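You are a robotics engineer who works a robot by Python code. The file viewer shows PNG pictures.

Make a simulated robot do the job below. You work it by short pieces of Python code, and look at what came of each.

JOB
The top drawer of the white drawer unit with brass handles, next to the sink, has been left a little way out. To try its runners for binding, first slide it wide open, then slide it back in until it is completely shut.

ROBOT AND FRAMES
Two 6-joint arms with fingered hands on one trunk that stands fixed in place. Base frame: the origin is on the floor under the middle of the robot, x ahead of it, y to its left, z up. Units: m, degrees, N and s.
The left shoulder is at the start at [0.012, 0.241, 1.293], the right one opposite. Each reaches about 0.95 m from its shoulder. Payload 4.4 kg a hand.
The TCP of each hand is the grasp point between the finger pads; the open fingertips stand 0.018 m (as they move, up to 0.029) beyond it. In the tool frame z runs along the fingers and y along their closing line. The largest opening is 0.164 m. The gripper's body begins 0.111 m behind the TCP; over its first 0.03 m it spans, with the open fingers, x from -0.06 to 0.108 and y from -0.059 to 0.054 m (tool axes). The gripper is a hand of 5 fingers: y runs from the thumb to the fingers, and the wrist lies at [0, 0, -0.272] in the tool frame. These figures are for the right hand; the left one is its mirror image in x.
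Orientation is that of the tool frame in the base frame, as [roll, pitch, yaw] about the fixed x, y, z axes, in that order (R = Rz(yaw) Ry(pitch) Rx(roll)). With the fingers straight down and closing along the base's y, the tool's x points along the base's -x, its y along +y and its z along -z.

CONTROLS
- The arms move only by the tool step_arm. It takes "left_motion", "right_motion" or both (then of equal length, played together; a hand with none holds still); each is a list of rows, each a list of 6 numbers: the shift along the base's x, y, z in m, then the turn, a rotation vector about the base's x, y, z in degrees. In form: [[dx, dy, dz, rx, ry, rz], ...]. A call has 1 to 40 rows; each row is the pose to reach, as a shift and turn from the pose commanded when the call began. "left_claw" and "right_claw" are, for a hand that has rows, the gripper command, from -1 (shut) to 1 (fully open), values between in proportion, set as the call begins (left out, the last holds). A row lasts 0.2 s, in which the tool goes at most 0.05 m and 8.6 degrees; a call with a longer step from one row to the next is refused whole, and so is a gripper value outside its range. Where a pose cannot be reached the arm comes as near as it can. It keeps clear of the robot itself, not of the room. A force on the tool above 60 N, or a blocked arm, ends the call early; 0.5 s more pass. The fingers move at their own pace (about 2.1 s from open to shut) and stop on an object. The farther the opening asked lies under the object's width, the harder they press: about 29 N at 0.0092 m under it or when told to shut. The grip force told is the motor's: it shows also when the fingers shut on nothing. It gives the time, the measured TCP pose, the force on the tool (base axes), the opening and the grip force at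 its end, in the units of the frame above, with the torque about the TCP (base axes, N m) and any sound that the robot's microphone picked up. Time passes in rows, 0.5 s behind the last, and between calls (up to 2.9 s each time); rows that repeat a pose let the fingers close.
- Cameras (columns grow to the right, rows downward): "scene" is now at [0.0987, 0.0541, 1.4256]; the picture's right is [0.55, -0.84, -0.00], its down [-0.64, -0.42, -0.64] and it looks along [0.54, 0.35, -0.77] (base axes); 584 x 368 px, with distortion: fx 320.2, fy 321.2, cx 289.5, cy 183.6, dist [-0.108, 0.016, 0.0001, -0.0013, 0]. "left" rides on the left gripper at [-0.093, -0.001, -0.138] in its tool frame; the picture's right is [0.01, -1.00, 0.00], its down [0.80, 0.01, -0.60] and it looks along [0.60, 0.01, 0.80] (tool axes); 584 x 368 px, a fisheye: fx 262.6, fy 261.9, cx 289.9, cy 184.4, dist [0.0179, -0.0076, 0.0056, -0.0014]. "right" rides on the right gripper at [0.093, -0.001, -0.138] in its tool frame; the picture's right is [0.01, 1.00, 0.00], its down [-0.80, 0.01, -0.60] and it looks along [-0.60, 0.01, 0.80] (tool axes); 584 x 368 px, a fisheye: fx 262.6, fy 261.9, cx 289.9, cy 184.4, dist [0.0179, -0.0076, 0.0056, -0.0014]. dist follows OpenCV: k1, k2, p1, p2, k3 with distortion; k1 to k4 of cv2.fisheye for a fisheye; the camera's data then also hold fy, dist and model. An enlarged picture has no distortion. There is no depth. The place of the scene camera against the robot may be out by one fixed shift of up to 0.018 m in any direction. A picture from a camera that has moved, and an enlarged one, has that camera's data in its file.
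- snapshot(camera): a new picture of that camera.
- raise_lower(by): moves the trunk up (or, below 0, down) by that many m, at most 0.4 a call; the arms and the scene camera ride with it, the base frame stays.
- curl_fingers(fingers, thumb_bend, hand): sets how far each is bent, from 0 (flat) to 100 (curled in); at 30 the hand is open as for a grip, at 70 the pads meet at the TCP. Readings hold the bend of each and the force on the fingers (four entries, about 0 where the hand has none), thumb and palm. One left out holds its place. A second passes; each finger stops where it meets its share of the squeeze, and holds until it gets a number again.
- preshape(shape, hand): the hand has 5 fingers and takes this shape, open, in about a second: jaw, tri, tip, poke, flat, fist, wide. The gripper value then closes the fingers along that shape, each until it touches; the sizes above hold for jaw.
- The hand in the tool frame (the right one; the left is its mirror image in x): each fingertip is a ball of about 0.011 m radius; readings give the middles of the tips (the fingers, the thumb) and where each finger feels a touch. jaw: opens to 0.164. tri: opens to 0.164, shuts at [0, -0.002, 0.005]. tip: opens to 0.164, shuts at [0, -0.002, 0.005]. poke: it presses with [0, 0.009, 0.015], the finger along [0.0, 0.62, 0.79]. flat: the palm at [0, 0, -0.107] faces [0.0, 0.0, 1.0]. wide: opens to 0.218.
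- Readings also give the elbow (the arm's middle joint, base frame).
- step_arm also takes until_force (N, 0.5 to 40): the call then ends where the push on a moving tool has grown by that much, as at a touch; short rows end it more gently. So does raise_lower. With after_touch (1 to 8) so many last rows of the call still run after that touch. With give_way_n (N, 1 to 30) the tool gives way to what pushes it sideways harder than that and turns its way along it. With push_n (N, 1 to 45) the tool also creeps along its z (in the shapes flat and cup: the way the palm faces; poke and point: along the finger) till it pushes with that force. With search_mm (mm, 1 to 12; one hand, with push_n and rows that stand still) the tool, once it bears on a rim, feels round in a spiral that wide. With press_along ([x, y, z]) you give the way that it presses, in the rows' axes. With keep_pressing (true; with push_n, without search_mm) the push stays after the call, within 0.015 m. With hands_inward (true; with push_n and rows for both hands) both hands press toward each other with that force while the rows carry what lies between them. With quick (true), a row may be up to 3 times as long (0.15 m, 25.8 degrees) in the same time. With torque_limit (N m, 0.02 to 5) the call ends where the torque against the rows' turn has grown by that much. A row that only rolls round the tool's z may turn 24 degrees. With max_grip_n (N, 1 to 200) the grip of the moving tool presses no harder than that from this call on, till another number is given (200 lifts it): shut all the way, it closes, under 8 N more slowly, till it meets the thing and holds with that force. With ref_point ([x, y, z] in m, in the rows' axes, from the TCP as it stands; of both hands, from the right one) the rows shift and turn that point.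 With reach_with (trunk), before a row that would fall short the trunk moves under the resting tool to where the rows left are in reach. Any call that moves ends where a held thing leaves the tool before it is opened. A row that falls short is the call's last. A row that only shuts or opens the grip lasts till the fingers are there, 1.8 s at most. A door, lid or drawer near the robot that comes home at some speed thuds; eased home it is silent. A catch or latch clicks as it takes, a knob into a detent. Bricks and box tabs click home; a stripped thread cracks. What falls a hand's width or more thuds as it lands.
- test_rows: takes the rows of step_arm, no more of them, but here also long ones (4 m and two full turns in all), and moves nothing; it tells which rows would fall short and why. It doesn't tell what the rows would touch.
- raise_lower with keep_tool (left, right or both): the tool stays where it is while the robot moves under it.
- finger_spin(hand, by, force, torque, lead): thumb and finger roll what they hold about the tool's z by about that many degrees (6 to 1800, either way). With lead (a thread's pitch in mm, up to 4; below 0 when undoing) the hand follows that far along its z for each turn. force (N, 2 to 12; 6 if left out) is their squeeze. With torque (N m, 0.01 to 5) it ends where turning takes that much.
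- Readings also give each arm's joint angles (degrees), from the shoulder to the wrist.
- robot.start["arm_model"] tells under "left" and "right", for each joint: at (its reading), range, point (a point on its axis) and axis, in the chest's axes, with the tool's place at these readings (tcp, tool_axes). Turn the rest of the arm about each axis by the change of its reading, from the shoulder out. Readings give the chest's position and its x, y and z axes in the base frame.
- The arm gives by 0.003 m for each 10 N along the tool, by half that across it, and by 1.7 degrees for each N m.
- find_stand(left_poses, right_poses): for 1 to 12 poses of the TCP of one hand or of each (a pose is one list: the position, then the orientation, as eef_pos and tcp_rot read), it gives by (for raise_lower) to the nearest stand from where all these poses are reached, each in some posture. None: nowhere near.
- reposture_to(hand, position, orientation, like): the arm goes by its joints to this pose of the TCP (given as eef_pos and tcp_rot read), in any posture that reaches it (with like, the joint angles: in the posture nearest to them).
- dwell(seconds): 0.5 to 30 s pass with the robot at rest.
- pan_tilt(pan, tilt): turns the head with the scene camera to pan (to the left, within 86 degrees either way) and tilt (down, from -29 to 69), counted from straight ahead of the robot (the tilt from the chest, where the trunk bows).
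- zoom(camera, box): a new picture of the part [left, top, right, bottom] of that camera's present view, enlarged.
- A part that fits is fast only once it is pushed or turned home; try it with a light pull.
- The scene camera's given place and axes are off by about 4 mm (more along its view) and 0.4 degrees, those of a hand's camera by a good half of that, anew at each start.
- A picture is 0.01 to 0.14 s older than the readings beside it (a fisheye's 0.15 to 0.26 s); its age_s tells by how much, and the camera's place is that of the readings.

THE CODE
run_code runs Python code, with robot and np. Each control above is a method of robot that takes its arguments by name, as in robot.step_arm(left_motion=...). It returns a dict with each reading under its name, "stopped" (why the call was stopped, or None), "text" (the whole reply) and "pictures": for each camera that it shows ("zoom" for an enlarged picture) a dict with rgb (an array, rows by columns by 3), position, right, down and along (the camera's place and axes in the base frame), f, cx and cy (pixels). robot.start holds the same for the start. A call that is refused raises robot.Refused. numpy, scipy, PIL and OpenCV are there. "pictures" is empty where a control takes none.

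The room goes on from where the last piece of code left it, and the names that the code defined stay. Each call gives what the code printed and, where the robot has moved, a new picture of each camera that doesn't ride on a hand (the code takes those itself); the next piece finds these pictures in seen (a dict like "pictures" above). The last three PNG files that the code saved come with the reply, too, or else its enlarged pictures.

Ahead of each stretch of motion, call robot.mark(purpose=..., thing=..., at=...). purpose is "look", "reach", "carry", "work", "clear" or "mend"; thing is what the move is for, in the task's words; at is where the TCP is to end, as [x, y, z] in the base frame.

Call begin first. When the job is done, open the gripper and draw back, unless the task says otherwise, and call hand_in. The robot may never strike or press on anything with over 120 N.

Request:
begin()

```text
The code runs in /workdir/runs/start0.
clock: 0.0
left_eef_pos: [0.3925, 0.4452, 1.0321]
left_tcp_rot: [-180.0, -0.1, 179.8]
left_wrist_force: [-0.1, 0.6, -0.8]
left_torque: [0.01, 0.01, 0.01]
left_width: 0.1637
left_grip_force: 0.0
left_shape: jaw
left_bend: [30.0, 30.0]
left_finger forces: [0.0, 0.0, 0.1, 0.0, 0.1, 0.0]
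left_fingertips: [[-0.0421, 0.0933, 0.0053], [-0.0147, 0.0932, 0.0059], [0.0138, 0.0925, 0.0066], [0.0424, 0.0931, 0.006], [0.0003, -0.0965, 0.0026]]
left_joint angles: [-29.7, 144.6, 0.0, 114.2, -45.5, 41.7, -80.1]
left_elbow: [0.1483, 0.4582, 1.5373]
right_eef_pos: [0.6654, 0.0304, 0.9037]
right_tcp_rot: [-180.0, -0.2, 179.9]
right_wrist_force: [-0.3, -1.2, 0.1]
right_torque: [0.01, 0.03, 0.01]
right_width: 0.164
right_grip_force: 0.2
right_shape: jaw
right_bend: [30.0, 30.0]
right_finger forces: [0.0, 0.1, 0.0, 0.0, 0.1, 0.0]
right_fingertips: [[0.0426, 0.0925, 0.0068], [0.0141, 0.093, 0.0076], [-0.0137, 0.0935, 0.0064], [-0.0437, 0.0934, 0.0068], [-0.0002, -0.0963, 0.0039]]
right_joint angles: [76.0, -8.3, 0.0, 20.3, 9.3, -89.6, -64.8]
right_elbow: [0.3594, -0.1059, 1.2124]
trunk travel left (down, up): [-0.542, 0.2]
chest position: [0.0107, 0.005, 1.2889]
chest axes: [[0.9998, -0.0005, -0.0179], [0.0004, 1.0, -0.0035], [0.0179, 0.0035, 0.9998]]
head pan, tilt: [33.2, 49.7]
at 0 s; pictures: scene
```

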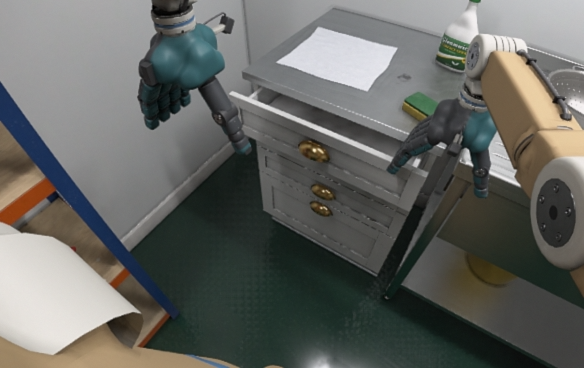

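```python
import numpy as np, cv2
from PIL import Image
print(robot.start.keys())
s=robot.start['pictures']['scene']
print({k:v for k,v in s.items() if k!='rgb'})
print(robot.start['arm_model'])
z=robot.zoom(camera='scene',box=[210,70,450,290])
Image.fromarray(z['pictures']['zoom']['rgb']).save('z1.png')
print({k:v for k,v in z['pictures']['zoom'].items() if k!='rgb'})
L=robot.snapshot(camera='left'); R=robot.snapshot(camera='right')
Image.fromarray(L['pictures']['left']['rgb']).save('l.png');Image.fromarray(R['pictures']['right']['rgb']).save('r.png')
for d in (L['pictures']['left'],R['pictures']['right']): print({k:v for k,v in d.items() if k!='rgb'})
```

```text
dict_keys(['stopped', 'text', 'clock', 'left_eef_pos', 'left_tcp_rot', 'left_wrist_force', 'left_torque', 'left_width', 'left_grip_force', 'left_shape', 'left_bend', 'left_finger forces', 'left_fingertips', 'left_joint angles', 'left_elbow', 'right_eef_pos', 'right_tcp_rot', 'right_wrist_force', 'right_torque', 'right_width', 'right_grip_force', 'right_shape', 'right_bend', 'right_finger forces', 'right_fingertips', 'right_joint angles', 'right_elbow', 'trunk travel left (down, up)', 'chest position', 'chest axes', 'head pan, tilt', 'pictures', 'arm_model'])
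{'position': array([0.0987, 0.0541, 1.4256]), 'right': array([ 5.470e-01, -8.372e-01, -7.000e-04]), 'down': array([-0.6426, -0.4193, -0.6413]), 'along': array([ 0.5366,  0.3512, -0.7673]), 'f': 320.2, 'cx': 289.5, 'cy': 183.6, 'fy': 321.2, 'dist': array([-1.08e-01,  1.60e-02,  1.00e-04, -1.30e-03,  0.00e+00]), 'model': 'radial', 'age_s': 0.051}
{'left': {'at': [-29.73, 144.55, 0.0, 114.16, -45.54, 41.73, -80.14], 'range': [[-66.0, 170.0], [-23.0, 147.0], [0.0, 0.0], [2.0, 144.0], [-164.0, 164.0], [-115.0, 115.0], [-172.0, 172.0]], 'point': [[0.0115, 0.1659, 0.0017], [0.0009, 0.237, 0.0045], [0.0323, 0.3008, 0.0833], [0.1324, 0.4541, 0.2526], [0.2222, 0.4613, 0.1913], [0.3718, 0.4367, 0.0292], [0.3731, 0.4371, -0.0258]], 'axis': [[0.002, -0.9543, -0.2989], [0.8715, 0.1482, -0.4675], [0.0, 0.0, 0.0], [-0.391, 0.7854, -0.4799], [-0.674, 0.1107, 0.7304], [0.1735, 0.9848, 0.0109], [-0.0251, -0.0066, 0.9997]], 'slides': [False, False, False, False, False, False, False], 'tcp': [0.3786, 0.4385, -0.2427], 'tool_axes': [[-0.9997, 0.0026, -0.0251], [0.0024, 1.0, 0.0067], [0.0251, 0.0066, -0.9997]]}, 'right': {'at': [76.03, -8.32, 0.0, 20.33, 9.33, -89.59, -64.76], 'range': [[-66.0, 170.0], [-23.0, 147.0], [0.0, 0.0], [2.0, 144.0], [-164.0, 164.0], [-115.0, 115.0], [-172.0, 172.0]], 'point': [[0.0115, -0.175, 0.0005], [0.032, -0.2422, 0.0158], [0.1252, -0.2053, -0.0191], [0.3497, -0.1103, -0.0717], [0.4469, -0.0704, -0.1005], [0.6477, 0.0239, -0.0972], [0.649, 0.0242, -0.1522]], 'axis': [[-0.0019, -0.9564, 0.2921], [-0.2353, -0.2835, -0.9297], [0.0, 0.0, 0.0], [0.4169, -0.8935, 0.167], [0.905, 0.4251, 0.015], [0.425, -0.9052, 0.0049], [0.0221, 0.005, -0.9997]], 'slides': [False, False, False, False, False, False, False], 'tcp': [0.6538, 0.0253, -0.3691], 'tool_axes': [[-0.9998, 0.0015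, -0.0221], [0.0014, 1.0, 0.005], [0.0221, 0.005, -0.9997]]}}
{'position': array([0.0987, 0.0541, 1.4256]), 'right': array([ 5.470e-01, -8.372e-01, -7.000e-04]), 'down': array([-0.6426, -0.4193, -0.6413]), 'along': array([ 0.5366,  0.3512, -0.7673]), 'f': 520.5, 'cx': 221.2, 'cy': 192.3, 'age_s': 0.051}
{'position': array([0.485 , 0.4449, 1.1711]), 'right': array([-1.440e-02, -9.999e-01,  5.000e-04]), 'down': array([-0.8006,  0.0118,  0.599 ]), 'along': array([-0.599 ,  0.0082, -0.8007]), 'f': 262.6, 'cx': 289.9, 'cy': 184.4, 'fy': 261.9, 'dist': array([ 0.0179, -0.0076,  0.0056, -0.0014]), 'model': 'fisheye', 'age_s': 0.211}
{'position': array([0.5721, 0.032 , 1.0398]), 'right': array([-0.0109,  0.9999, -0.0025]), 'down': array([0.802 , 0.0102, 0.5973]), 'along': array([ 0.5972,  0.0045, -0.802 ]), 'f': 262.6, 'cx': 289.9, 'cy': 184.4, 'fy': 261.9, 'dist': array([ 0.0179, -0.0076,  0.0056, -0.0014]), 'model': 'fisheye', 'age_s': 0.196}
at 0 s; pictures: z1.png, l.png, r.png
```

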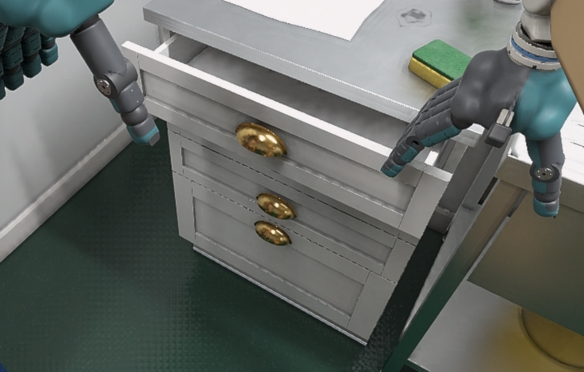

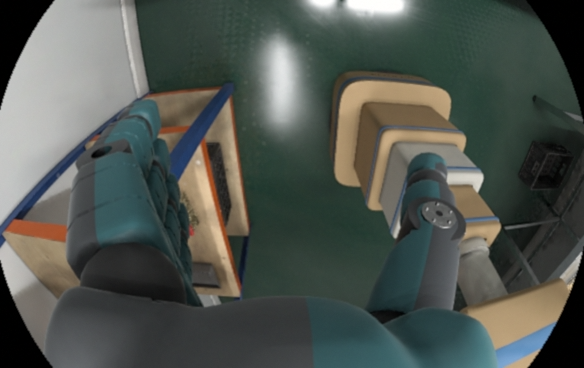

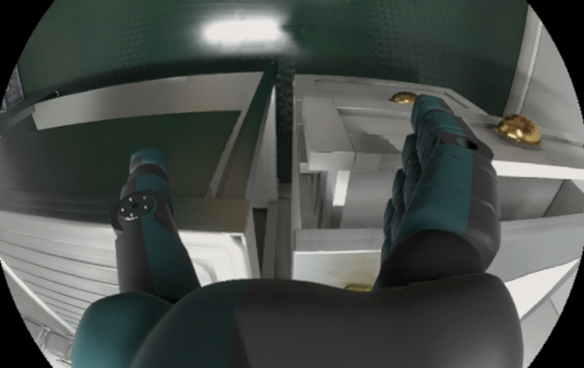

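```python
P={}
def keep(name,r,cam):
    d=r['pictures'][cam]; P[name]=d; Image.fromarray(d['rgb']).save(name+'.png'); return d
P['s0']=s; P['r0']=R['pictures']['right']; P['l0']=L['pictures']['left']; P['z1']=z['pictures']['zoom']
keep('zh',robot.zoom(camera='scene',box=[270,120,366,180]),'zoom')
keep('zr',robot.zoom(camera='right',box=[460,90,580,170]),'zoom')
keep('zr2',robot.zoom(camera='right',box=[270,50,584,260]),'zoom')
for n in ['zh','zr','zr2']: print(n,{k:v for k,v in P[n].items() if k!='rgb'},P[n]['rgb'].shape)
```

```text
zh {'position': array([0.0987, 0.0541, 1.4256]), 'right': array([ 5.470e-01, -8.372e-01, -7.000e-04]), 'down': array([-0.6426, -0.4193, -0.6413]), 'along': array([ 0.5366,  0.3512, -0.7673]), 'f': 1927.2, 'cx': 117.8, 'cy': 389.8, 'age_s': 0.051} (372, 584, 3)
zr {'position': array([0.5721, 0.032 , 1.0398]), 'right': array([-0.0109,  0.9999, -0.0025]), 'down': array([0.802 , 0.0102, 0.5973]), 'along': array([ 0.5972,  0.0045, -0.802 ]), 'f': 280.7, 'cx': -18.1, 'cy': 601.8, 'age_s': 0.196} (584, 584, 3)
zr2 {'position': array([0.5721, 0.032 , 1.0398]), 'right': array([-0.0109,  0.9999, -0.0025]), 'down': array([0.802 , 0.0102, 0.5973]), 'along': array([ 0.5972,  0.0045, -0.802 ]), 'f': 136.2, 'cx': 291.8, 'cy': 291.8, 'age_s': 0.196} (584, 584, 3)
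at 0 s; pictures: zh.png, zr.png, zr2.png
```

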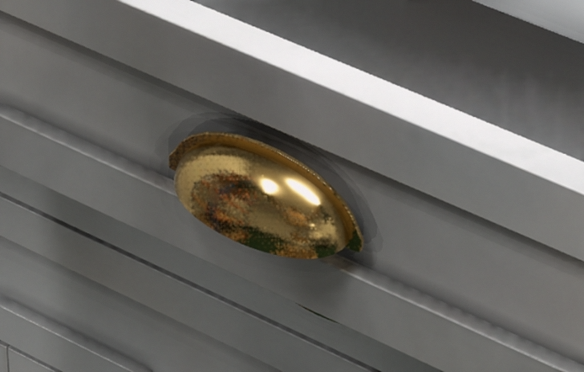

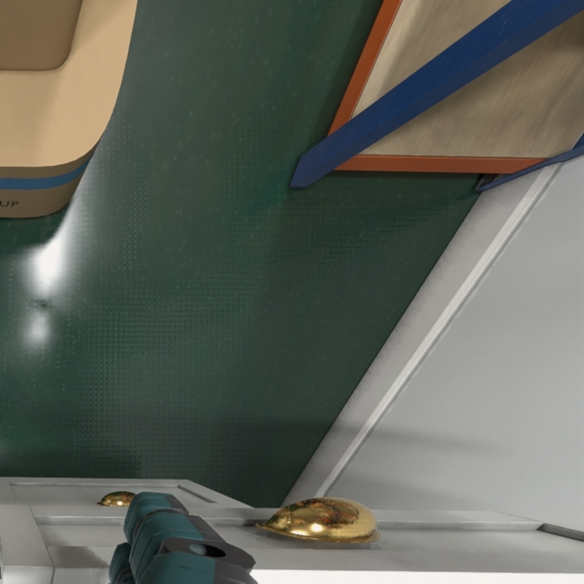

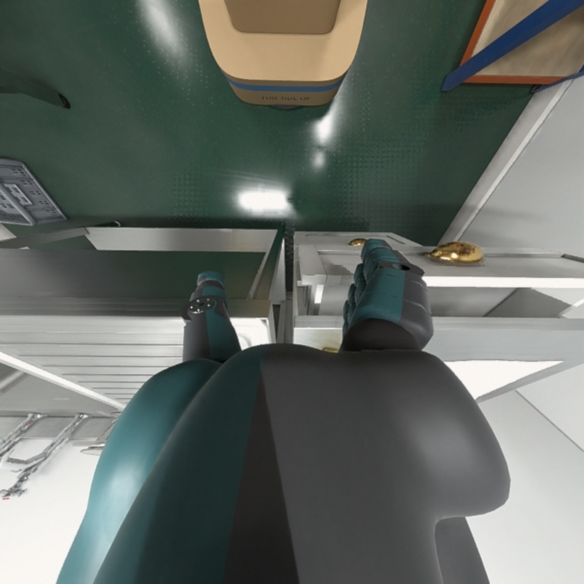

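```python
def ray(d,u,v):
    m=d.get('model')
    fx=d['f']; fy=d.get('fy',fx)
    K=np.array([[fx,0,d['cx']],[0,fy,d['cy']],[0,0,1.]])
    p=np.array([[[u,v]]],float)
    if m=='fisheye':
        xd=np.array([(u-d['cx'])/fx,(v-d['cy'])/fy]); td=np.linalg.norm(xd); th=td; k=d['dist']
        for i in range(30):
            th=td/(1+k[0]*th**2+k[1]*th**4+k[2]*th**6+k[3]*th**8)
        c=np.r_[np.sin(th)*xd/max(td,1e-9),np.cos(th)]
    elif m=='radial':
        x=cv2.undistortPoints(p,K,np.array(d['dist']))[0,0]; c=np.r_[x,1]
    else: c=np.array([(u-d['cx'])/fx,(v-d['cy'])/fy,1])
    w=c[0]*d['right']+c[1]*d['down']+c[2]*d['along']
    return np.array(d['position']),w/np.linalg.norm(w)
def proj(d,X):
    q=np.array(X,float)-d['position']; c=np.array([q@d['right'],q@d['down'],q@d['along']])
    m=d.get('model'); fx=d['f']; fy=d.get('fy',fx)
    if m=='fisheye':
        r=np.hypot(c[0],c[1]); th=np.arctan2(r,c[2]); k=d['dist']
        td=th*(1+k[0]*th**2+k[1]*th**4+k[2]*th**6+k[3]*th**8); x=c[:2]/r*td
    elif m=='radial':
        x=c[:2]/c[2]; k=d['dist']; r2=x@x
        x=x*(1+k[0]*r2+k[1]*r2**2+k[4]*r2**3)+np.array([2*k[2]*x[0]*x[1]+k[3]*(r2+2*x[0]**2),k[2]*(r2+2*x[1]**2)+2*k[3]*x[0]*x[1]])
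    else: x=c[:2]/c[2]
    return np.array([x[0]*fx+d['cx'],x[1]*fy+d['cy']])
def tri(*rs):
    A=np.zeros((3,3));b=np.zeros(3)
    for o,w in rs:
        M=np.eye(3)-np.outer(w,w);A+=M;b+=M@o
    X=np.linalg.solve(A,b)
    return X.round(4),[round(float(np.linalg.norm(np.cross(X-o,w))),4) for o,w in rs]
def onplane(r,ax,val):
    o,w=r; return (o+w*(val-o[ax])/w[ax]).round(4)
print('handle right end',tri(ray(P['zh'],358,250),ray(P['zr'],256,525)))
print('handle left end',tri(ray(P['zh'],171,167),ray(P['zr'],380,538)))
keep('zc',robot.zoom(camera='scene',box=[370,135,466,215]),'zoom')
keep('zcl',robot.zoom(camera='scene',box=[215,60,311,140]),'zoom')
keep('zrc',robot.zoom(camera='right',box=[270,70,430,250]),'zoom')
for n in ['zc','zcl','zrc']: print(n,{k:v for k,v in P[n].items() if k!='rgb'},P[n]['rgb'].shape)
```

```text
handle right end (array([0.6738, 0.2977, 0.7826]), [0.005, 0.005])
handle left end (array([0.6739, 0.3999, 0.7931]), [0.0031, 0.0031])
zc {'position': array([0.0987, 0.0541, 1.4256]), 'right': array([ 5.470e-01, -8.372e-01, -7.000e-04]), 'down': array([-0.6426, -0.4193, -0.6413]), 'along': array([ 0.5366,  0.3512, -0.7673]), 'f': 1437.7, 'cx': -302.4, 'cy': 226.2, 'age_s': 0.051} (372, 584, 3)
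zcl {'position': array([0.0987, 0.0541, 1.4256]), 'right': array([ 5.470e-01, -8.372e-01, -7.000e-04]), 'down': array([-0.6426, -0.4193, -0.6413]), 'along': array([ 0.5366,  0.3512, -0.7673]), 'f': 1447.6, 'cx': 414.2, 'cy': 569.3, 'age_s': 0.051} (372, 584, 3)
zrc {'position': array([0.5721, 0.032 , 1.0398]), 'right': array([-0.0109,  0.9999, -0.0025]), 'down': array([0.802 , 0.0102, 0.5973]), 'along': array([ 0.5972,  0.0045, -0.802 ]), 'f': 730.6, 'cx': 90.6, 'cy': 377.6, 'age_s': 0.196} (584, 584, 3)
at 0 s; pictures: zc.png, zcl.png, zrc.png
```

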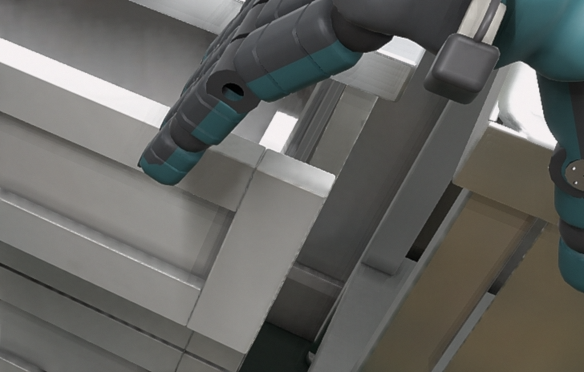

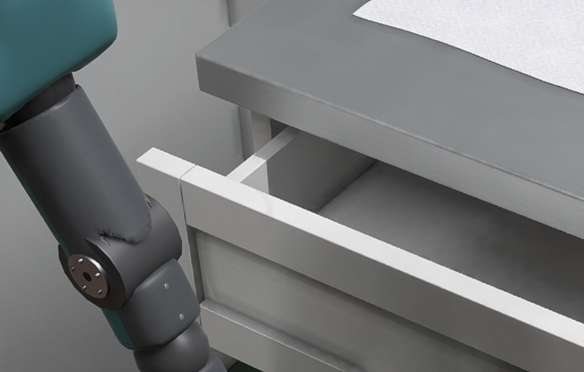

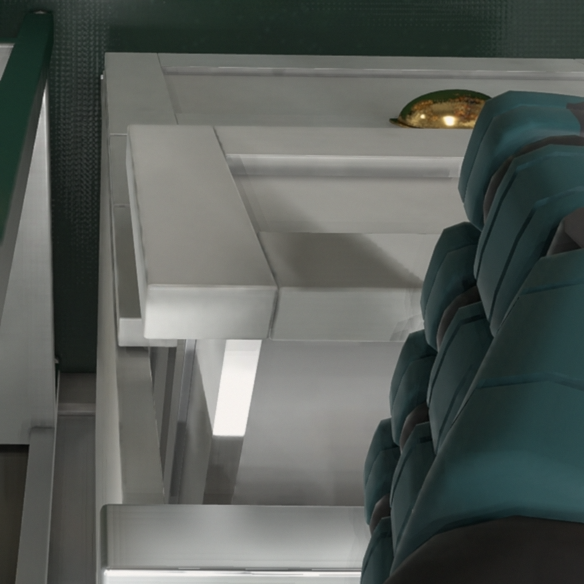

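```python
print('front top right outer',tri(ray(P['zc'],328,197),ray(P['zrc'],148,285)))
print('front top right inner',tri(ray(P['zc'],335,176),ray(P['zrc'],144,338)))
print('stile top outer',tri(ray(P['zc'],256,168),ray(P['zrc'],277,286)))
print('stile top inner',tri(ray(P['zc'],266,149),ray(P['zrc'],271,339)))
print('front bottom right',tri(ray(P['zc'],245,354),ray(P['zrc'],128,125)))
print('stile bottom',tri(ray(P['zc'],187,326),ray(P['zrc'],213,126)))
print('panel top right',tri(ray(P['zc'],236,212),ray(P['zrc'],258,233)))
for zt in (0.84,0.85,0.86):
    print(zt,'left top outer',onplane(ray(P['zcl'],136,160),2,zt),'inner',onplane(ray(P['zcl'],153,149),2,zt),'right outer',onplane(ray(P['zc'],328,197),2,zt),onplane(ray(P['zc'],335,176),2,zt))
```

```text
front top right outer (array([0.6555, 0.0473, 0.8928]), [0.0017, 0.0017])
front top right inner (array([0.6703, 0.0479, 0.8931]), [0.0025, 0.0025])
stile top outer (array([0.6637, 0.0823, 0.8816]), [0.004, 0.004])
stile top inner (array([0.6801, 0.083 , 0.8809]), [0.0036, 0.0036])
front bottom right (array([0.6654, 0.0487, 0.7459]), [0.0015, 0.0015])
stile bottom (array([0.6659, 0.0832, 0.7454]), [0.002, 0.002])
panel top right (array([0.6648, 0.0833, 0.8472]), [0.003, 0.003])
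0.84 left top outer [0.7116 0.6845 0.84  ] inner [0.7281 0.6831 0.84  ] right outer [0.7114 0.0484 0.84  ] [0.7286 0.0499 0.84  ]
0.85 left top outer [0.7011 0.6737 0.85  ] inner [0.7174 0.6723 0.85  ] right outer [0.7009 0.0485 0.85  ] [0.7178 0.05   0.85  ]
0.86 left top outer [0.6907 0.663  0.86  ] inner [0.7066 0.6616 0.86  ] right outer [0.6905 0.0486 0.86  ] [0.7071 0.0501 0.86  ]
at 0 s; pictures: none, as the robot has not moved
```

```python
from scipy.spatial.transform import Rotation as Rot
def Rm(e): return Rot.from_euler('xyz',e,degrees=True).as_matrix()
st=robot.start
tips={h:np.array(st[h+'_eef_pos'])+np.array(st[h+'_fingertips'])@Rm(st[h+'_tcp_rot']).T for h in ('left','right')}
print(tips)
def over(name,pts,out,rad=0.011):
    d=P[name]; im=d['rgb'].copy()
    for X in pts:
        p=proj(d,X); r=rad*d['f']/((np.array(X)-d['position'])@d['along'])
        cv2.circle(im,(int(round(p[0]*16)),int(round(p[1]*16))),int(abs(r)*16),(255,0,0),1,cv2.LINE_AA,4)
    Image.fromarray(im).save(out)
keep('zf',robot.zoom(camera='scene',box=[375,115,505,205]),'zoom')
keep('zl',robot.zoom(camera='scene',box=[130,70,270,165]),'zoom')
over('zf',tips['right'],'o1.png'); over('zl',tips['left'],'o2.png'); over('zrc',tips['right'],'o3.png')
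```

```text
{'left': array([[0.43491611, 0.53835251, 1.02672653],
       [0.40751492, 0.53834816, 1.02617435],
       [0.37901147, 0.53774765, 1.0255241 ],
       [0.35041483, 0.53844747, 1.02617401],
       [0.39185862, 0.34870165, 1.02950053]]), 'right': array([[ 0.62293803,  0.12297425,  0.89704874],
       [ 0.65143589,  0.12342451,  0.89614926],
       [ 0.67924074,  0.12387599,  0.89725222],
       [ 0.70923894,  0.12372363,  0.8967475 ],
       [ 0.66541831, -0.06590018,  0.89979933]])}
at 0 s; pictures: o1.png, o2.png, o3.png
```

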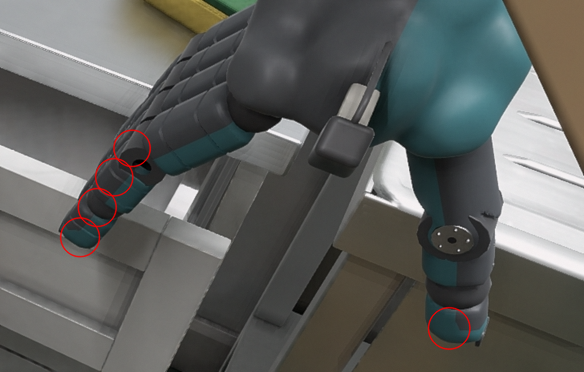

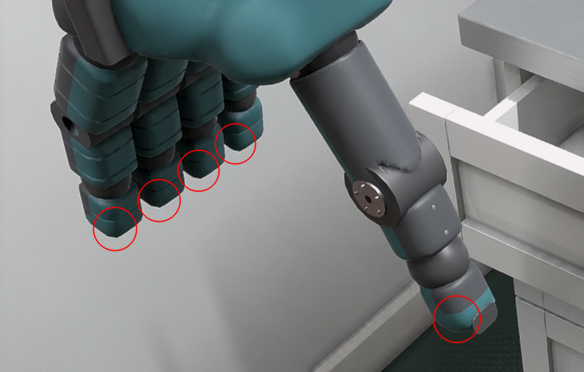

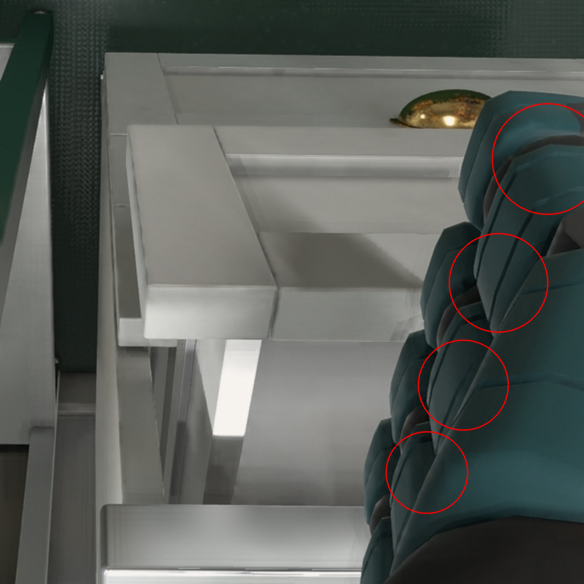

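```python
keep('zb',robot.zoom(camera='scene',box=[330,195,460,310]),'zoom')
keep('zt',robot.zoom(camera='scene',box=[225,0,425,125]),'zoom')
keep('zrb',robot.zoom(camera='right',box=[250,50,350,140]),'zoom')
for n in ['zb','zt','zrb']: print(n,{k:v for k,v in P[n].items() if k in('f','cx','cy')},P[n]['rgb'].shape)
```

```text
zb {'f': 983.0, 'cx': -46.3, 'cy': -35.1} (372, 584, 3)
zt {'f': 879.2, 'cx': 186.1, 'cy': 533.3} (372, 584, 3)
zrb {'f': 1383.6, 'cx': 231.1, 'cy': 805.7} (584, 584, 3)
at 0 s; pictures: zb.png, zt.png, zrb.png
```

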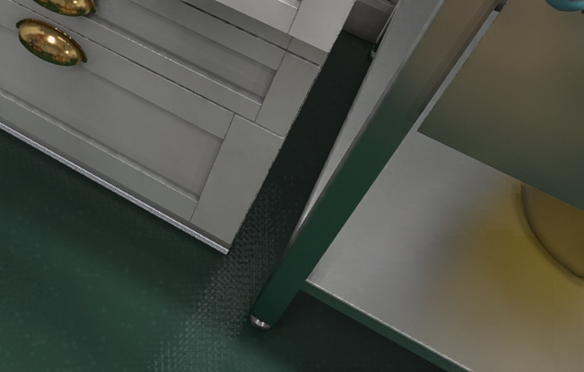

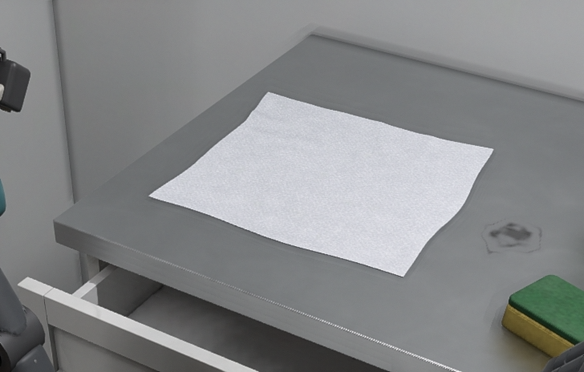

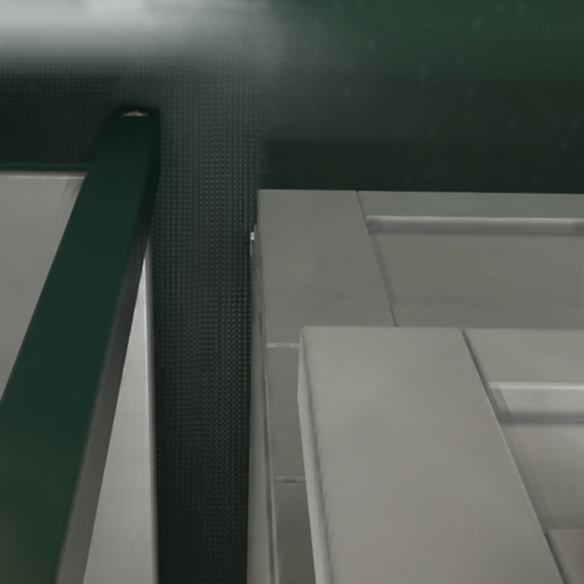

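```python
from scipy.optimize import least_squares
names=['xf','yR','W','zt','zb','th','sw','xc','z23','z34','z4','yaw','xw','zw1','zw0','yw1','yw0','xwb']
x0=dict(xf=.68,yR=.048,W=.62,zt=.86,zb=.72,th=.018,sw=.036,xc=.78,z23=.56,z34=.42,z4=.12,yaw=0,xw=.76,zw1=.91,zw0=.88,yw1=.69,yw0=.04,xwb=1.35)
def pts(p):
    g=lambda x,y,z:np.array([x-np.sin(p['yaw'])*(y-.05),y+np.sin(p['yaw'])*(x-.7),z])
    xf,yR,W,zt,zb,th,sw,xc=[p[k] for k in names[:8]]
    return [(g(xf,yR,zt),[('zc',328,197),('zrc',148,285)]),
     (g(xf+th,yR,zt),[('zc',335,176),('zrc',144,338)]),
     (g(xf,yR+sw,zt),[('zc',256,168),('zrc',277,286)]),
     (g(xf+th,yR+sw,zt),[('zc',266,149),('zrc',271,339)]),
     (g(xf,yR,zb),[('zc',245,354),('zrb',302,326)]),
     (g(xf,yR+sw,zb),[('zc',187,326),('zrb',462,328)]),
     (g(xf,yR+W,zt),[('zcl',136,160)]),(g(xf+th,yR+W,zt),[('zcl',153,149)]),
     (g(xf,yR+W-sw,zt),[('zcl',180,178)]),
     (g(xc,yR,p['z23']),[('zb',320,67),('zrb',274,479)]),
     (g(xc,yR,p['z34']),[('zb',283,137),('zrb',267,345)]),
     (g(xc,yR+sw,p['z34']),[('zb',235,114)]),
     (g(xc,yR,p['z4']),[('zb',228,246),('zrb',259,190)]),
     (g(xc,yR+sw,p['z4']),[('zb',191,221),('zrb',358,191)]),
     (g(xc,yR,zb-0.003),[('zrc',119,319)]),(g(xc+th,yR,zb-0.003),[('zrc',118,346)]),
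     (g(p['xw'],p['yw1'],p['zw1']),[('zcl',196,54)]),(g(p['xw'],p['yw1'],p['zw0']),[('zcl',199,89)]),
     (g(p['xw'],p['yw0'],p['zw0']),[('zrc',105,505),('zc',395,100)]),(g(p['xw'],p['yw0'],p['zw1']),[('zrc',103,570),('zc',415,66)]),
     (g(p['xwb'],p['yw1'],p['zw1']),[('zt',311,33)])]
def adj(d,e):
    d=dict(d); Rr=Rot.from_rotvec(e[3:]).as_matrix(); d['position']=d['position']+e[:3]
    for k in('right','down','along'): d[k]=Rr@d[k]
    return d
def res(v,show=False):
    p=dict(zip(names,v)); es=v[len(names):][:6]; er=v[len(names):][6:]
    r=[]
    for X,obs in pts(p):
        for n,u,w in obs:
            d=adj(P[n],er if n.startswith('zr') else es); e=proj(d,X)-[u,w]; r+=list(e/1.5)
            if show: print(n,u,w,e.round(1))
    r+=list(es[:3]/.006)+list(es[3:]/.007)+list(er[:3]/.0025)+list(er[3:]/.004)
    return np.array(r)
sol=least_squares(res,np.r_[[x0[k] for k in names],np.zeros(12)],loss='soft_l1')
res(sol.x,True); C=np.linalg.inv(sol.jac.T@sol.jac)
for i,k in enumerate(names): print(k,round(sol.x[i],4),round(C[i,i]**.5,4))
print(sol.x[len(names):].round(4))
```

```text
zc 328 197 [-2.2  0.3]
zrc 148 285 [-1.4  0.5]
zc 335 176 [1.  0.3]
zrc 144 338 [-0.7 -0.8]
zc 256 168 [-0.   0.2]
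zrc 277 286 [2.1 1. ]
zc 266 149 [ 0.9 -1.1]
zrc 271 339 [-1.6 -0.4]
zc 245 354 [-0.2 -0.5]
zrb 302 326 [-0.4 -0.1]
zc 187 326 [-2.  -0.2]
zrb 462 328 [ 0.9 -0.1]
zcl 136 160 [-0.1  0.7]
zcl 153 149 [-0.2 -1.2]
zcl 180 178 [0.1 1.1]
zb 320 67 [-1.4 -1. ]
zrb 274 479 [ 0.5 -0.2]
zb 283 137 [-0.8 -0.4]
zrb 267 345 [0.5 0.4]
zb 235 114 [16.9  7.3]
zb 228 246 [-0.1 -4.1]
zrb 259 190 [0.3 0. ]
zb 191 221 [12.   7.2]
zrb 358 191 [-38.   -0.2]
zrc 119 319 [ 0.5 -0.4]
zrc 118 346 [0.4 0.1]
zcl 196 54 [-0.5 -0.5]
zcl 199 89 [ 0.9 -0.2]
zrc 105 505 [-1.   0.4]
zc 395 100 [0.7 1.4]
zrc 103 570 [ 1.9 -0.3]
zc 415 66 [-0.3 -0.1]
zt 311 33 [-0. -0.]
xf 0.6726 0.0037
yR 0.0477 0.0025
W 0.5975 0.0099
zt 0.8635 0.0045
zb 0.7237 0.0066
th 0.0171 0.0006
sw 0.0366 0.0007
xc 0.7726 0.0052
z23 0.577 0.0092
z34 0.4334 0.0118
z4 0.1492 0.0176
yaw 0.0012 0.0048
xw 0.7486 0.0115
zw1 0.9 0.0093
zw0 0.874 0.0104
yw1 0.6511 0.0144
yw0 0.0375 0.0025
xwb 1.3482 0.0246
[-0.0045  0.0025 -0.0076 -0.0048  0.0008 -0.0031  0.0006 -0.0004  0.0009
 -0.0013  0.0007  0.0015]
at 0 s; pictures: none, as the robot has not moved
```

```python
es=sol.x[len(names):][:6]; er=sol.x[len(names):][6:]
A=lambda n: adj(P[n],er if n.startswith('zr') or n=='r0' else es)
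for nm,uv in dict(right=(358,250),left=(171,167),top=(278,158)).items(): print(nm,onplane(ray(A('zh'),*uv),0,0.680))
print('lip',onplane(ray(A('zr'),322,498),2,0.78))
print('post foot',onplane(ray(A('s0'),176,316),2,0),onplane(ray(A('zr'),297,186),2,0),onplane(ray(P['l0'],231,85),2,0))
f=onplane(ray(A('s0'),176,316),2,0); print('post up',onplane(ray(A('s0'),0,85),1,f[1]))
print('base front',onplane(ray(A('zr2'),283,105),2,0.05),onplane(ray(P['l0'],333,130),2,0.1))
def Rtilt(t,yaw=0): return Rot.from_euler('z',yaw,degrees=True).as_matrix()@Rot.from_euler('y',-t,degrees=True).as_matrix()@np.array([[0,1,0],[1,0,0],[0,0,-1.]])
def eul(Rx): return Rot.from_matrix(Rx).as_euler('xyz',degrees=True)
p0=np.array(st['left_eef_pos']); R0=Rm(st['left_tcp_rot'])
def row(p,Rx,pf,Rf): return [float(a) for a in np.r_[np.array(p)-pf,Rot.from_matrix(Rx@Rf.T).as_rotvec(degrees=True)]]
for t in (5,15):
    way=[([.66,.347,.93],t),([.681,.347,.843],t),([.5,.347,.843],t),([.35,.347,.843],t),([.25,.347,.843],t),([.66,.347,.843],t),([.65,.347,.90],t),([.62,.347,.85],50),([.76,.347,.84],55)]
    r=robot.test_rows(left_motion=[row(p,Rtilt(a),p0,R0) for p,a in way]); print(t,r['text'])
```

```text
right [0.68   0.3009 0.7683]
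left [0.68   0.4037 0.7678]
top [0.68   0.3466 0.8033]
lip [0.645  0.3389 0.78  ]
post foot [0.181 0.701 0.   ] [0.1998 0.7141 0.    ] [0.1802 0.7172 0.    ]
post up [0.1968 0.701  1.149 ]
base front [ 0.2653 -0.0154  0.05  ] [-0.0129  0.2577  0.1   ]
5 left hand would fall short: row 1, 2, 3, 4, 5, 6, 7, 8, 9 (row 1: joint 2 at its end (1 is at the shoulder); short by 0.299 m and 89.0 degrees; another posture of the arm reaches the last pose; with reach_with the robot looks for a place from which the rows are in reach)
left fingertips at the last pose, as now bent (base frame): [[0.815, 0.304, 0.916], [0.816, 0.333, 0.916], [0.816, 0.361, 0.916], [0.816, 0.39, 0.915], [0.704, 0.347, 0.762]]
15 left hand would fall short: row 1, 2, 3, 4, 5, 6, 7, 8, 9 (row 1: joint 2 at its end (1 is at the shoulder); short by 0.299 m and 90.0 degrees; another posture of the arm reaches the last pose; with reach_with the robot looks for a place from which the rows are in reach)
left fingertips at the last pose, as now bent (base frame): [[0.815, 0.304, 0.916], [0.816, 0.333, 0.916], [0.816, 0.361, 0.916], [0.816, 0.39, 0.915], [0.704, 0.347, 0.762]]
at 0 s; pictures: scene
```

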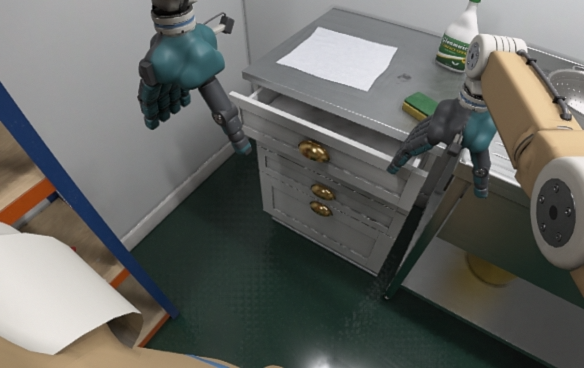

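```python
AM=st['arm_model']
cp=np.array(st['chest position']); cA=np.array(st['chest axes']).T
def fk(q,h='left',cp=cp,cA=cA,full=False):
    m=AM[h]; Rr=np.eye(3); t=np.zeros(3); pl=[]
    for i in range(7):
        ax=np.array(m['axis'][i]); pt=np.array(m['point'][i]); pl.append(cp+cA@(Rr@pt+t))
        if np.linalg.norm(ax)<.5: continue
        Ri=Rot.from_rotvec(ax/np.linalg.norm(ax)*np.radians(q[i]-m['at'][i])).as_matrix()
        t=Rr@(pt-Ri@pt)+t; Rr=Rr@Ri
    p=cp+cA@(Rr@np.array(m['tcp'])+t); Rt=cA@Rr@np.array(m['tool_axes']).T
    return (p,Rt,pl) if full else (p,Rt)
q0=np.array(st['left_joint angles']); print(fk(q0,full=True))
idx=[0,1,3,4,5,6]
def ik(p,Rx,qi,h='left',dz=0):
    rg=np.array(AM[h]['range'])[idx]
    def f(v):
        q=np.zeros(7); q[idx]=v; a,b=fk(q,h,cp=cp+[0,0,dz+0.014*0])
        return np.r_[a-p,0.3*Rot.from_matrix(b@Rx.T).as_rotvec()]
    so=least_squares(f,np.clip(np.array(qi)[idx],rg[:,0]+.01,rg[:,1]-.01),bounds=(rg[:,0],rg[:,1]),max_nfev=60)
    q=np.zeros(7); q[idx]=so.x; return q,np.linalg.norm(so.fun)
def allik(p,Rx,h='left',dz=0,n=25):
    rg=np.array(AM[h]['range']); rs=np.random.RandomState(0); out=[]
    for i in range(n):
        q,e=ik(np.array(p),Rx,rg[:,0]+rs.rand(7)*(rg[:,1]-rg[:,0]),h,dz)
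        if e<1e-3 and not any(np.abs(q-o).max()<2 for o in out): out.append(q)
    return out
np.set_printoptions(suppress=True,linewidth=160,precision=3)
print('start'); 
for q in allik(fk(q0)[0],R0): print(q.round(0),fk(q,full=True)[2][3])
for x in (.681,.5,.35,.27):
    print(x)
    for q in allik([x,.347,.843],Rtilt(15)): print(q.round(0),fk(q,full=True)[2][3])
```

```text
(array([0.38511424, 0.44207182, 1.03809642]), array([[-0.99994724,  0.00261312,  0.00746565],
       [ 0.00270587,  1.00002337,  0.00300598],
       [-0.00747328,  0.00307168, -0.99997078]]), [array([0.02229449, 0.1709002 , 1.28981316]), array([0.0117848 , 0.24201693, 1.29254809]), array([0.04462239, 0.30599948, 1.37060731]), array([0.14782055, 0.459657  , 1.53769908]), array([0.23650349, 0.46654674, 1.47476649]), array([0.38311043, 0.44124927, 1.31006962]), array([0.3834403 , 0.44145161, 1.25505601])])
start
[ 15.  75.   0. 117. -97. 109. -58.] [0.105 0.579 1.209]
[-30. 145.   0. 114. -44.  42. -81.] [0.151 0.457 1.538]
[  15.   75.    0.  117.   83. -109.  122.] [0.105 0.579 1.209]
[-30. 145.   0. 114. 136. -42.  99.] [0.151 0.457 1.538]
0.681
[ 40.  22.   0.  62.  21. -87.   2.] [0.285 0.345 1.064]
0.5
[  12.   27.    0.  107. -154.  101. -169.] [0.128 0.396 0.987]
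[  12.   27.    0.  107.   26. -101.   11.] [0.128 0.396 0.987]
0.35
[ -10.   34.    0.  132. -148.  100. -161.] [-0.015  0.44   0.997]
[ -10.   34.    0.  132.   32. -100.   19.] [-0.016  0.44   0.997]
0.27
[ -25.   40.    0.  142. -147.   92. -156.] [-0.099  0.465  1.04 ]
[-25.  40.   0. 142.  33. -92.  24.] [-0.099  0.466  1.04 ]
at 0 s; pictures: none, as the robot has not moved
```

```python
for tgt,t in (([.60,.347,.97],15),([.64,.347,.95],15)):
    sols=allik(tgt,Rtilt(t)); print([q.round(0) for q in sols])
    q1=min(sols,key=lambda q:np.abs(q-q0).sum())
    for a in np.linspace(0,1,11):
        p,Rx,pl=fk(q0+a*(q1-q0),full=True); print(round(a,1),'tcp',p,'elb',pl[3],'wr',pl[5],'z',Rx[:,2])
print(robot.find_stand(left_poses=[list(p)+list(eul(Rtilt(a))) for p,a in [([.60,.347,.97],15),([.681,.347,.843],15),([.45,.347,.843],10),([.27,.347,.843],10),([.76,.347,.84],55)]])['text'])
keep('zs',robot.zoom(camera='scene',box=[0,60,260,368]),'zoom')
```

```text
[array([  35.,   31.,    0.,   94., -148.,  111., -168.]), array([  35.,   31.,    0.,   94.,   32., -111.,   12.])]
0.0 tcp [0.385 0.442 1.038] elb [0.148 0.46  1.538] wr [0.383 0.441 1.31 ] z [ 0.007  0.003 -1.   ]
0.1 tcp [0.396 0.471 1.055] elb [0.106 0.507 1.509] wr [0.376 0.474 1.326] z [ 0.074 -0.009 -0.997]
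0.2 tcp [0.407 0.5   1.061] elb [0.074 0.547 1.464] wr [0.37  0.503 1.33 ] z [ 0.139 -0.01  -0.99 ]
0.3 tcp [0.421 0.524 1.058] elb [0.054 0.576 1.408] wr [0.367 0.525 1.324] z [ 0.199 -0.004 -0.98 ]
0.4 tcp [0.439 0.54  1.046] elb [0.049 0.593 1.343] wr [0.371 0.539 1.309] z [ 0.25   0.005 -0.968]
0.5 tcp [0.461 0.546 1.028] elb [0.059 0.596 1.276] wr [0.383 0.542 1.289] z [ 0.288  0.014 -0.958]
0.6 tcp [0.488 0.537 1.008] elb [0.084 0.584 1.212] wr [0.403 0.532 1.266] z [ 0.312  0.019 -0.95 ]
0.7 tcp [0.518 0.514 0.988] elb [0.12  0.558 1.155] wr [0.431 0.508 1.246] z [ 0.32   0.02  -0.947]
0.8 tcp [0.549 0.473 0.973] elb [0.164 0.517 1.11 ] wr [0.464 0.469 1.232] z [ 0.313  0.015 -0.95 ]
0.9 tcp [0.578 0.417 0.966] elb [0.21  0.463 1.079] wr [0.499 0.415 1.227] z [ 0.292  0.008 -0.956]
1.0 tcp [0.6   0.347 0.97 ] elb [0.254 0.399 1.063] wr [0.53  0.347 1.233] z [ 0.259 -0.    -0.966]
[array([  39.,   28.,    0.,   83., -153.,  105., -172.]), array([  39.,   28.,    0.,   83.,   27., -105.,    8.])]
0.0 tcp [0.385 0.442 1.038] elb [0.148 0.46  1.538] wr [0.383 0.441 1.31 ] z [ 0.007  0.003 -1.   ]
0.1 tcp [0.407 0.478 1.06 ] elb [0.105 0.508 1.508] wr [0.379 0.479 1.331] z [ 0.104 -0.002 -0.995]
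0.2 tcp [0.426 0.514 1.072] elb [0.072 0.548 1.462] wr [0.373 0.513 1.338] z [ 0.194  0.003 -0.981]
0.3 tcp [0.445 0.545 1.071] elb [0.053 0.577 1.403] wr [0.371 0.542 1.333] z [ 0.27   0.014 -0.963]
0.4 tcp [0.466 0.568 1.059] elb [0.051 0.593 1.337] wr [0.376 0.561 1.316] z [ 0.328  0.027 -0.944]
0.5 tcp [0.49  0.578 1.039] elb [0.065 0.595 1.269] wr [0.391 0.568 1.292] z [ 0.365  0.036 -0.93 ]
0.6 tcp [0.519 0.571 1.012] elb [0.094 0.581 1.205] wr [0.416 0.561 1.264] z [ 0.38   0.039 -0.924]
0.7 tcp [0.552 0.544 0.985] elb [0.135 0.551 1.15 ] wr [0.45  0.535 1.237] z [ 0.375  0.033 -0.927]
0.8 tcp [0.586 0.497 0.963] elb [0.182 0.506 1.108] wr [0.491 0.491 1.218] z [ 0.35   0.021 -0.936]
0.9 tcp [0.617 0.43  0.95 ] elb [0.231 0.447 1.081] wr [0.533 0.428 1.209] z [ 0.31   0.007 -0.951]
1.0 tcp [0.64  0.347 0.95 ] elb [0.276 0.378 1.071] wr [0.57  0.347 1.213] z [ 0.259 -0.    -0.966]
by: 0.0
at 0 s; pictures: scene, zs.png
```

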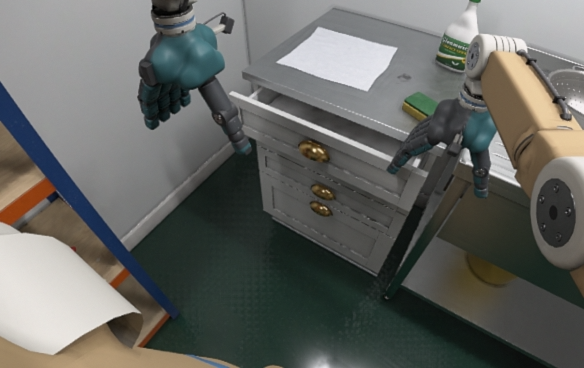

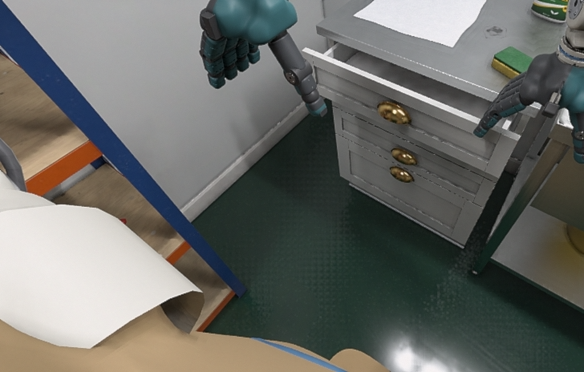

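```python
keep('zls',robot.zoom(camera='left',box=[120,70,300,330]),'zoom')
d=P['zls']; print({k:v for k,v in d.items() if k in('f','cx','cy')})
im=d['rgb'].copy()
for z_ in np.arange(0,1.15,.1):
    p=proj(d,[.19,.705,z_]); cv2.circle(im,(int(p[0]),int(p[1])),3,(255,0,0),-1)
Image.fromarray(im).save('o1.png')
im=cv2.resize(P['s0']['rgb'],None,fx=2,fy=2,interpolation=cv2.INTER_CUBIC)
X=np.array(st['right_elbow']); p=proj(P['s0'],X)*2; dist=(X-P['s0']['position'])@P['s0']['along']; print(p/2,dist)
cv2.circle(im,(int(p[0]),int(p[1])),4,(255,0,0),-1); cv2.circle(im,(int(p[0]),int(p[1])),int(.06*640/dist),(255,0,0),1)
Image.fromarray(im).save('o2.png')
```

```text
{'f': 456.3, 'cx': 476.7, 'cy': 249.4}
[606.244 225.379] 0.24728798000000002
at 0 s; pictures: zls.png, o1.png, o2.png
```

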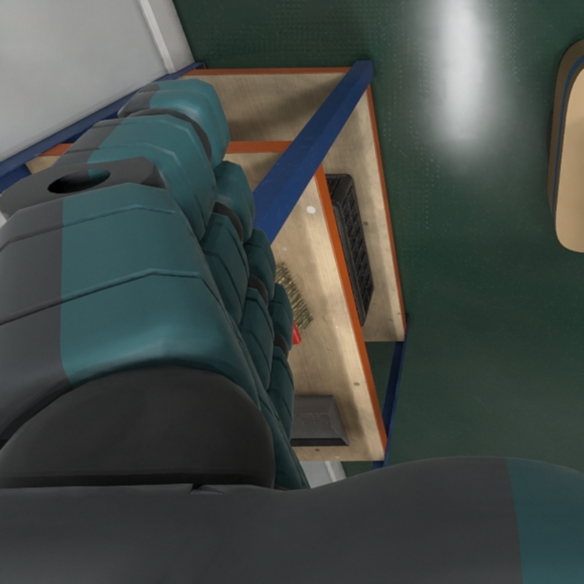

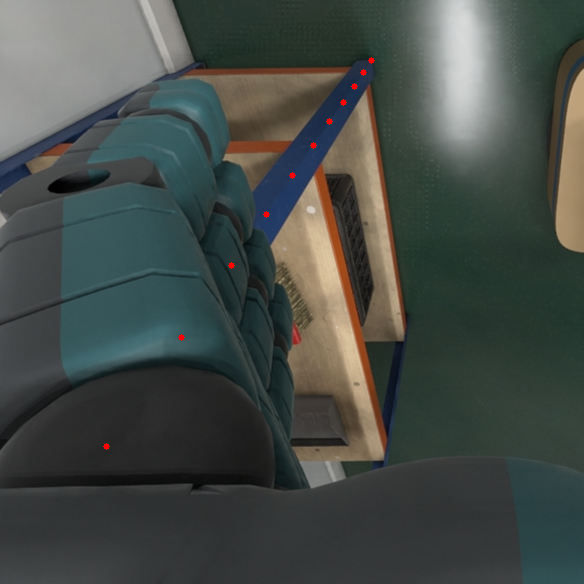

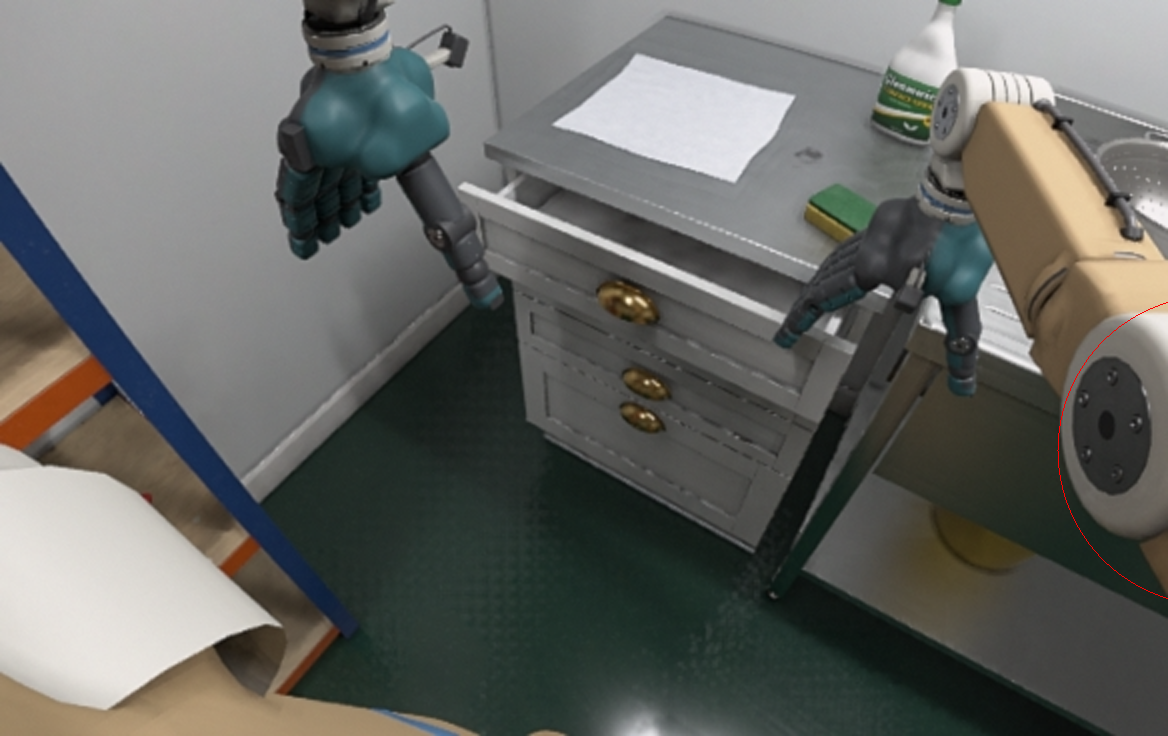

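```python
far=onplane(ray(P['zls'],407,315),2,0); print('far post',far)
assert far[1]>0.68
def show(r,h='left'):
    print('stopped:',r['stopped'],'t',r.get('clock'))
    for k in('eef_pos','tcp_rot','wrist_force','torque','width','grip_force','finger forces','joint angles','elbow'): print(' ',k,r.get(h+'_'+k))
    print('  right',r.get('right_eef_pos'),r.get('right_wrist_force'),'chest',r.get('chest position'))
pre=[.62,.347,.95]
robot.mark(purpose='reach',thing='top drawer of the white drawer unit',at=pre)
r=robot.reposture_to(hand='left',position=pre,orientation=[float(a) for a in eul(Rtilt(15))],like=[37,29.5,0,88,30,-108,10])
print(r['text'])
keep('l1',robot.snapshot(camera='left'),'left')
```

```text
far post [-0.682  0.711  0.   ]
clock: 6.3
left_eef_pos: [0.621, 0.3471, 0.9506]
left_tcp_rot: [165.0, 0.0, 90.0]
left_wrist_force: [-0.8, -0.4, -0.2]
left_torque: [0.0, 0.02, 0.02]
left_width: 0.1637
left_grip_force: 0.0
left_shape: jaw
left_bend: [30.0, 30.0]
left_finger forces: [0.0, 0.1, 0.1, 0.1, 0.0, 0.0]
left_fingertips: [[-0.0421, 0.0933, 0.0053], [-0.0147, 0.0932, 0.0059], [0.0138, 0.0925, 0.0066], [0.0424, 0.0931, 0.006], [0.0003, -0.0965, 0.0026]]
left_joint angles: [35.3, 29.1, 0.0, 91.1, 29.4, -108.7, 10.7]
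left_elbow: [0.2582, 0.3879, 1.0608]
right_eef_pos: [0.6644, 0.0331, 0.902]
right_tcp_rot: [179.9, -0.1, 179.9]
right_wrist_force: [-0.9, 0.1, 0.2]
right_torque: [0.0, -0.03, 0.03]
right_width: 0.164
right_grip_force: 0.0
right_shape: jaw
right_bend: [30.0, 30.0]
right_finger forces: [0.0, 0.0, 0.0, 0.1, 0.0, 0.1]
right_fingertips: [[0.0426, 0.0925, 0.0068], [0.0141, 0.093, 0.0076], [-0.0137, 0.0935, 0.0064], [-0.0437, 0.0934, 0.0068], [-0.0002, -0.0963, 0.0039]]
right_joint angles: [75.1, -8.5, 0.0, 22.2, 8.9, -90.4, -64.5]
right_elbow: [0.3589, -0.1064, 1.2034]
trunk travel left (down, up): [-0.542, 0.2]
chest position: [0.0135, 0.0047, 1.2875]
chest axes: [[0.9998, -0.0001, -0.0192], [0.0, 1.0, -0.0027], [0.0192, 0.0027, 0.9998]]
head pan, tilt: [33.2, 49.7]
at 6 s; pictures: scene, l1.png
```

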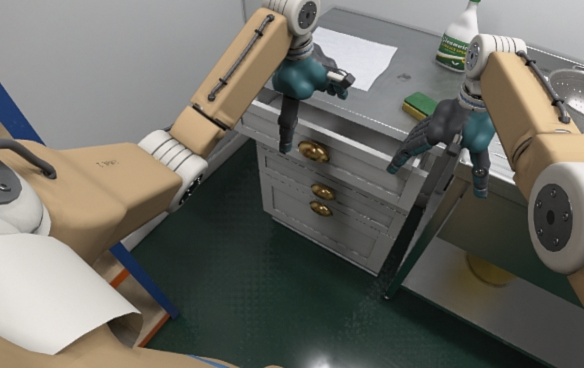

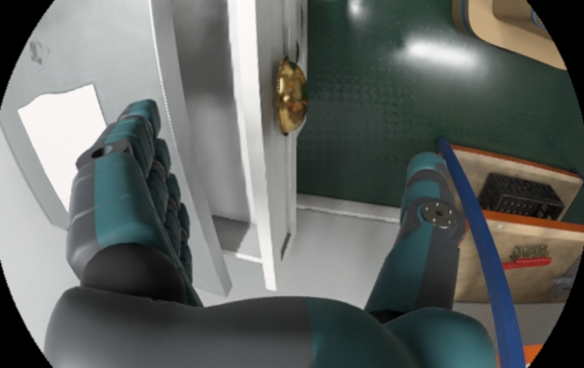

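```python
keep('l1z',robot.zoom(camera='left',box=[140,0,340,200]),'zoom')
keep('l1y',robot.zoom(camera='left',box=[180,180,320,320]),'zoom')
for n in('l1z','l1y'): print({k:v for k,v in P[n].items() if k!='rgb'})
for n in ('l1z','l1y'):
    d=P[n]; im=d['rgb'].copy()
    for x_,z_,c in((.673,.8635,(255,0,0)),(.690,.8635,(255,0,0)),(.749,.90,(0,0,255)),(.749,.874,(0,0,255))):
        for y_ in np.linspace(.048,.645,25):
            p=proj(d,[x_,y_,z_]); cv2.circle(im,(int(round(p[0])),int(round(p[1]))),2,c,-1)
    Image.fromarray(im).save(n+'_o.png')
```

```text
{'position': array([0.582, 0.254, 1.083]), 'right': array([-0.966,  0.014, -0.258]), 'down': array([-0.144,  0.8  ,  0.582]), 'along': array([ 0.214,  0.599, -0.771]), 'f': 562.8, 'cx': 448.3, 'cy': 546.3, 'age_s': 0.216}
{'position': array([0.582, 0.254, 1.083]), 'right': array([-0.966,  0.014, -0.258]), 'down': array([-0.144,  0.8  ,  0.582]), 'along': array([ 0.214,  0.599, -0.771]), 'f': 936.9, 'cx': 461.9, 'cy': 16.8, 'age_s': 0.216}
at 6 s; pictures: l1y.png, l1z_o.png, l1y_o.png
```

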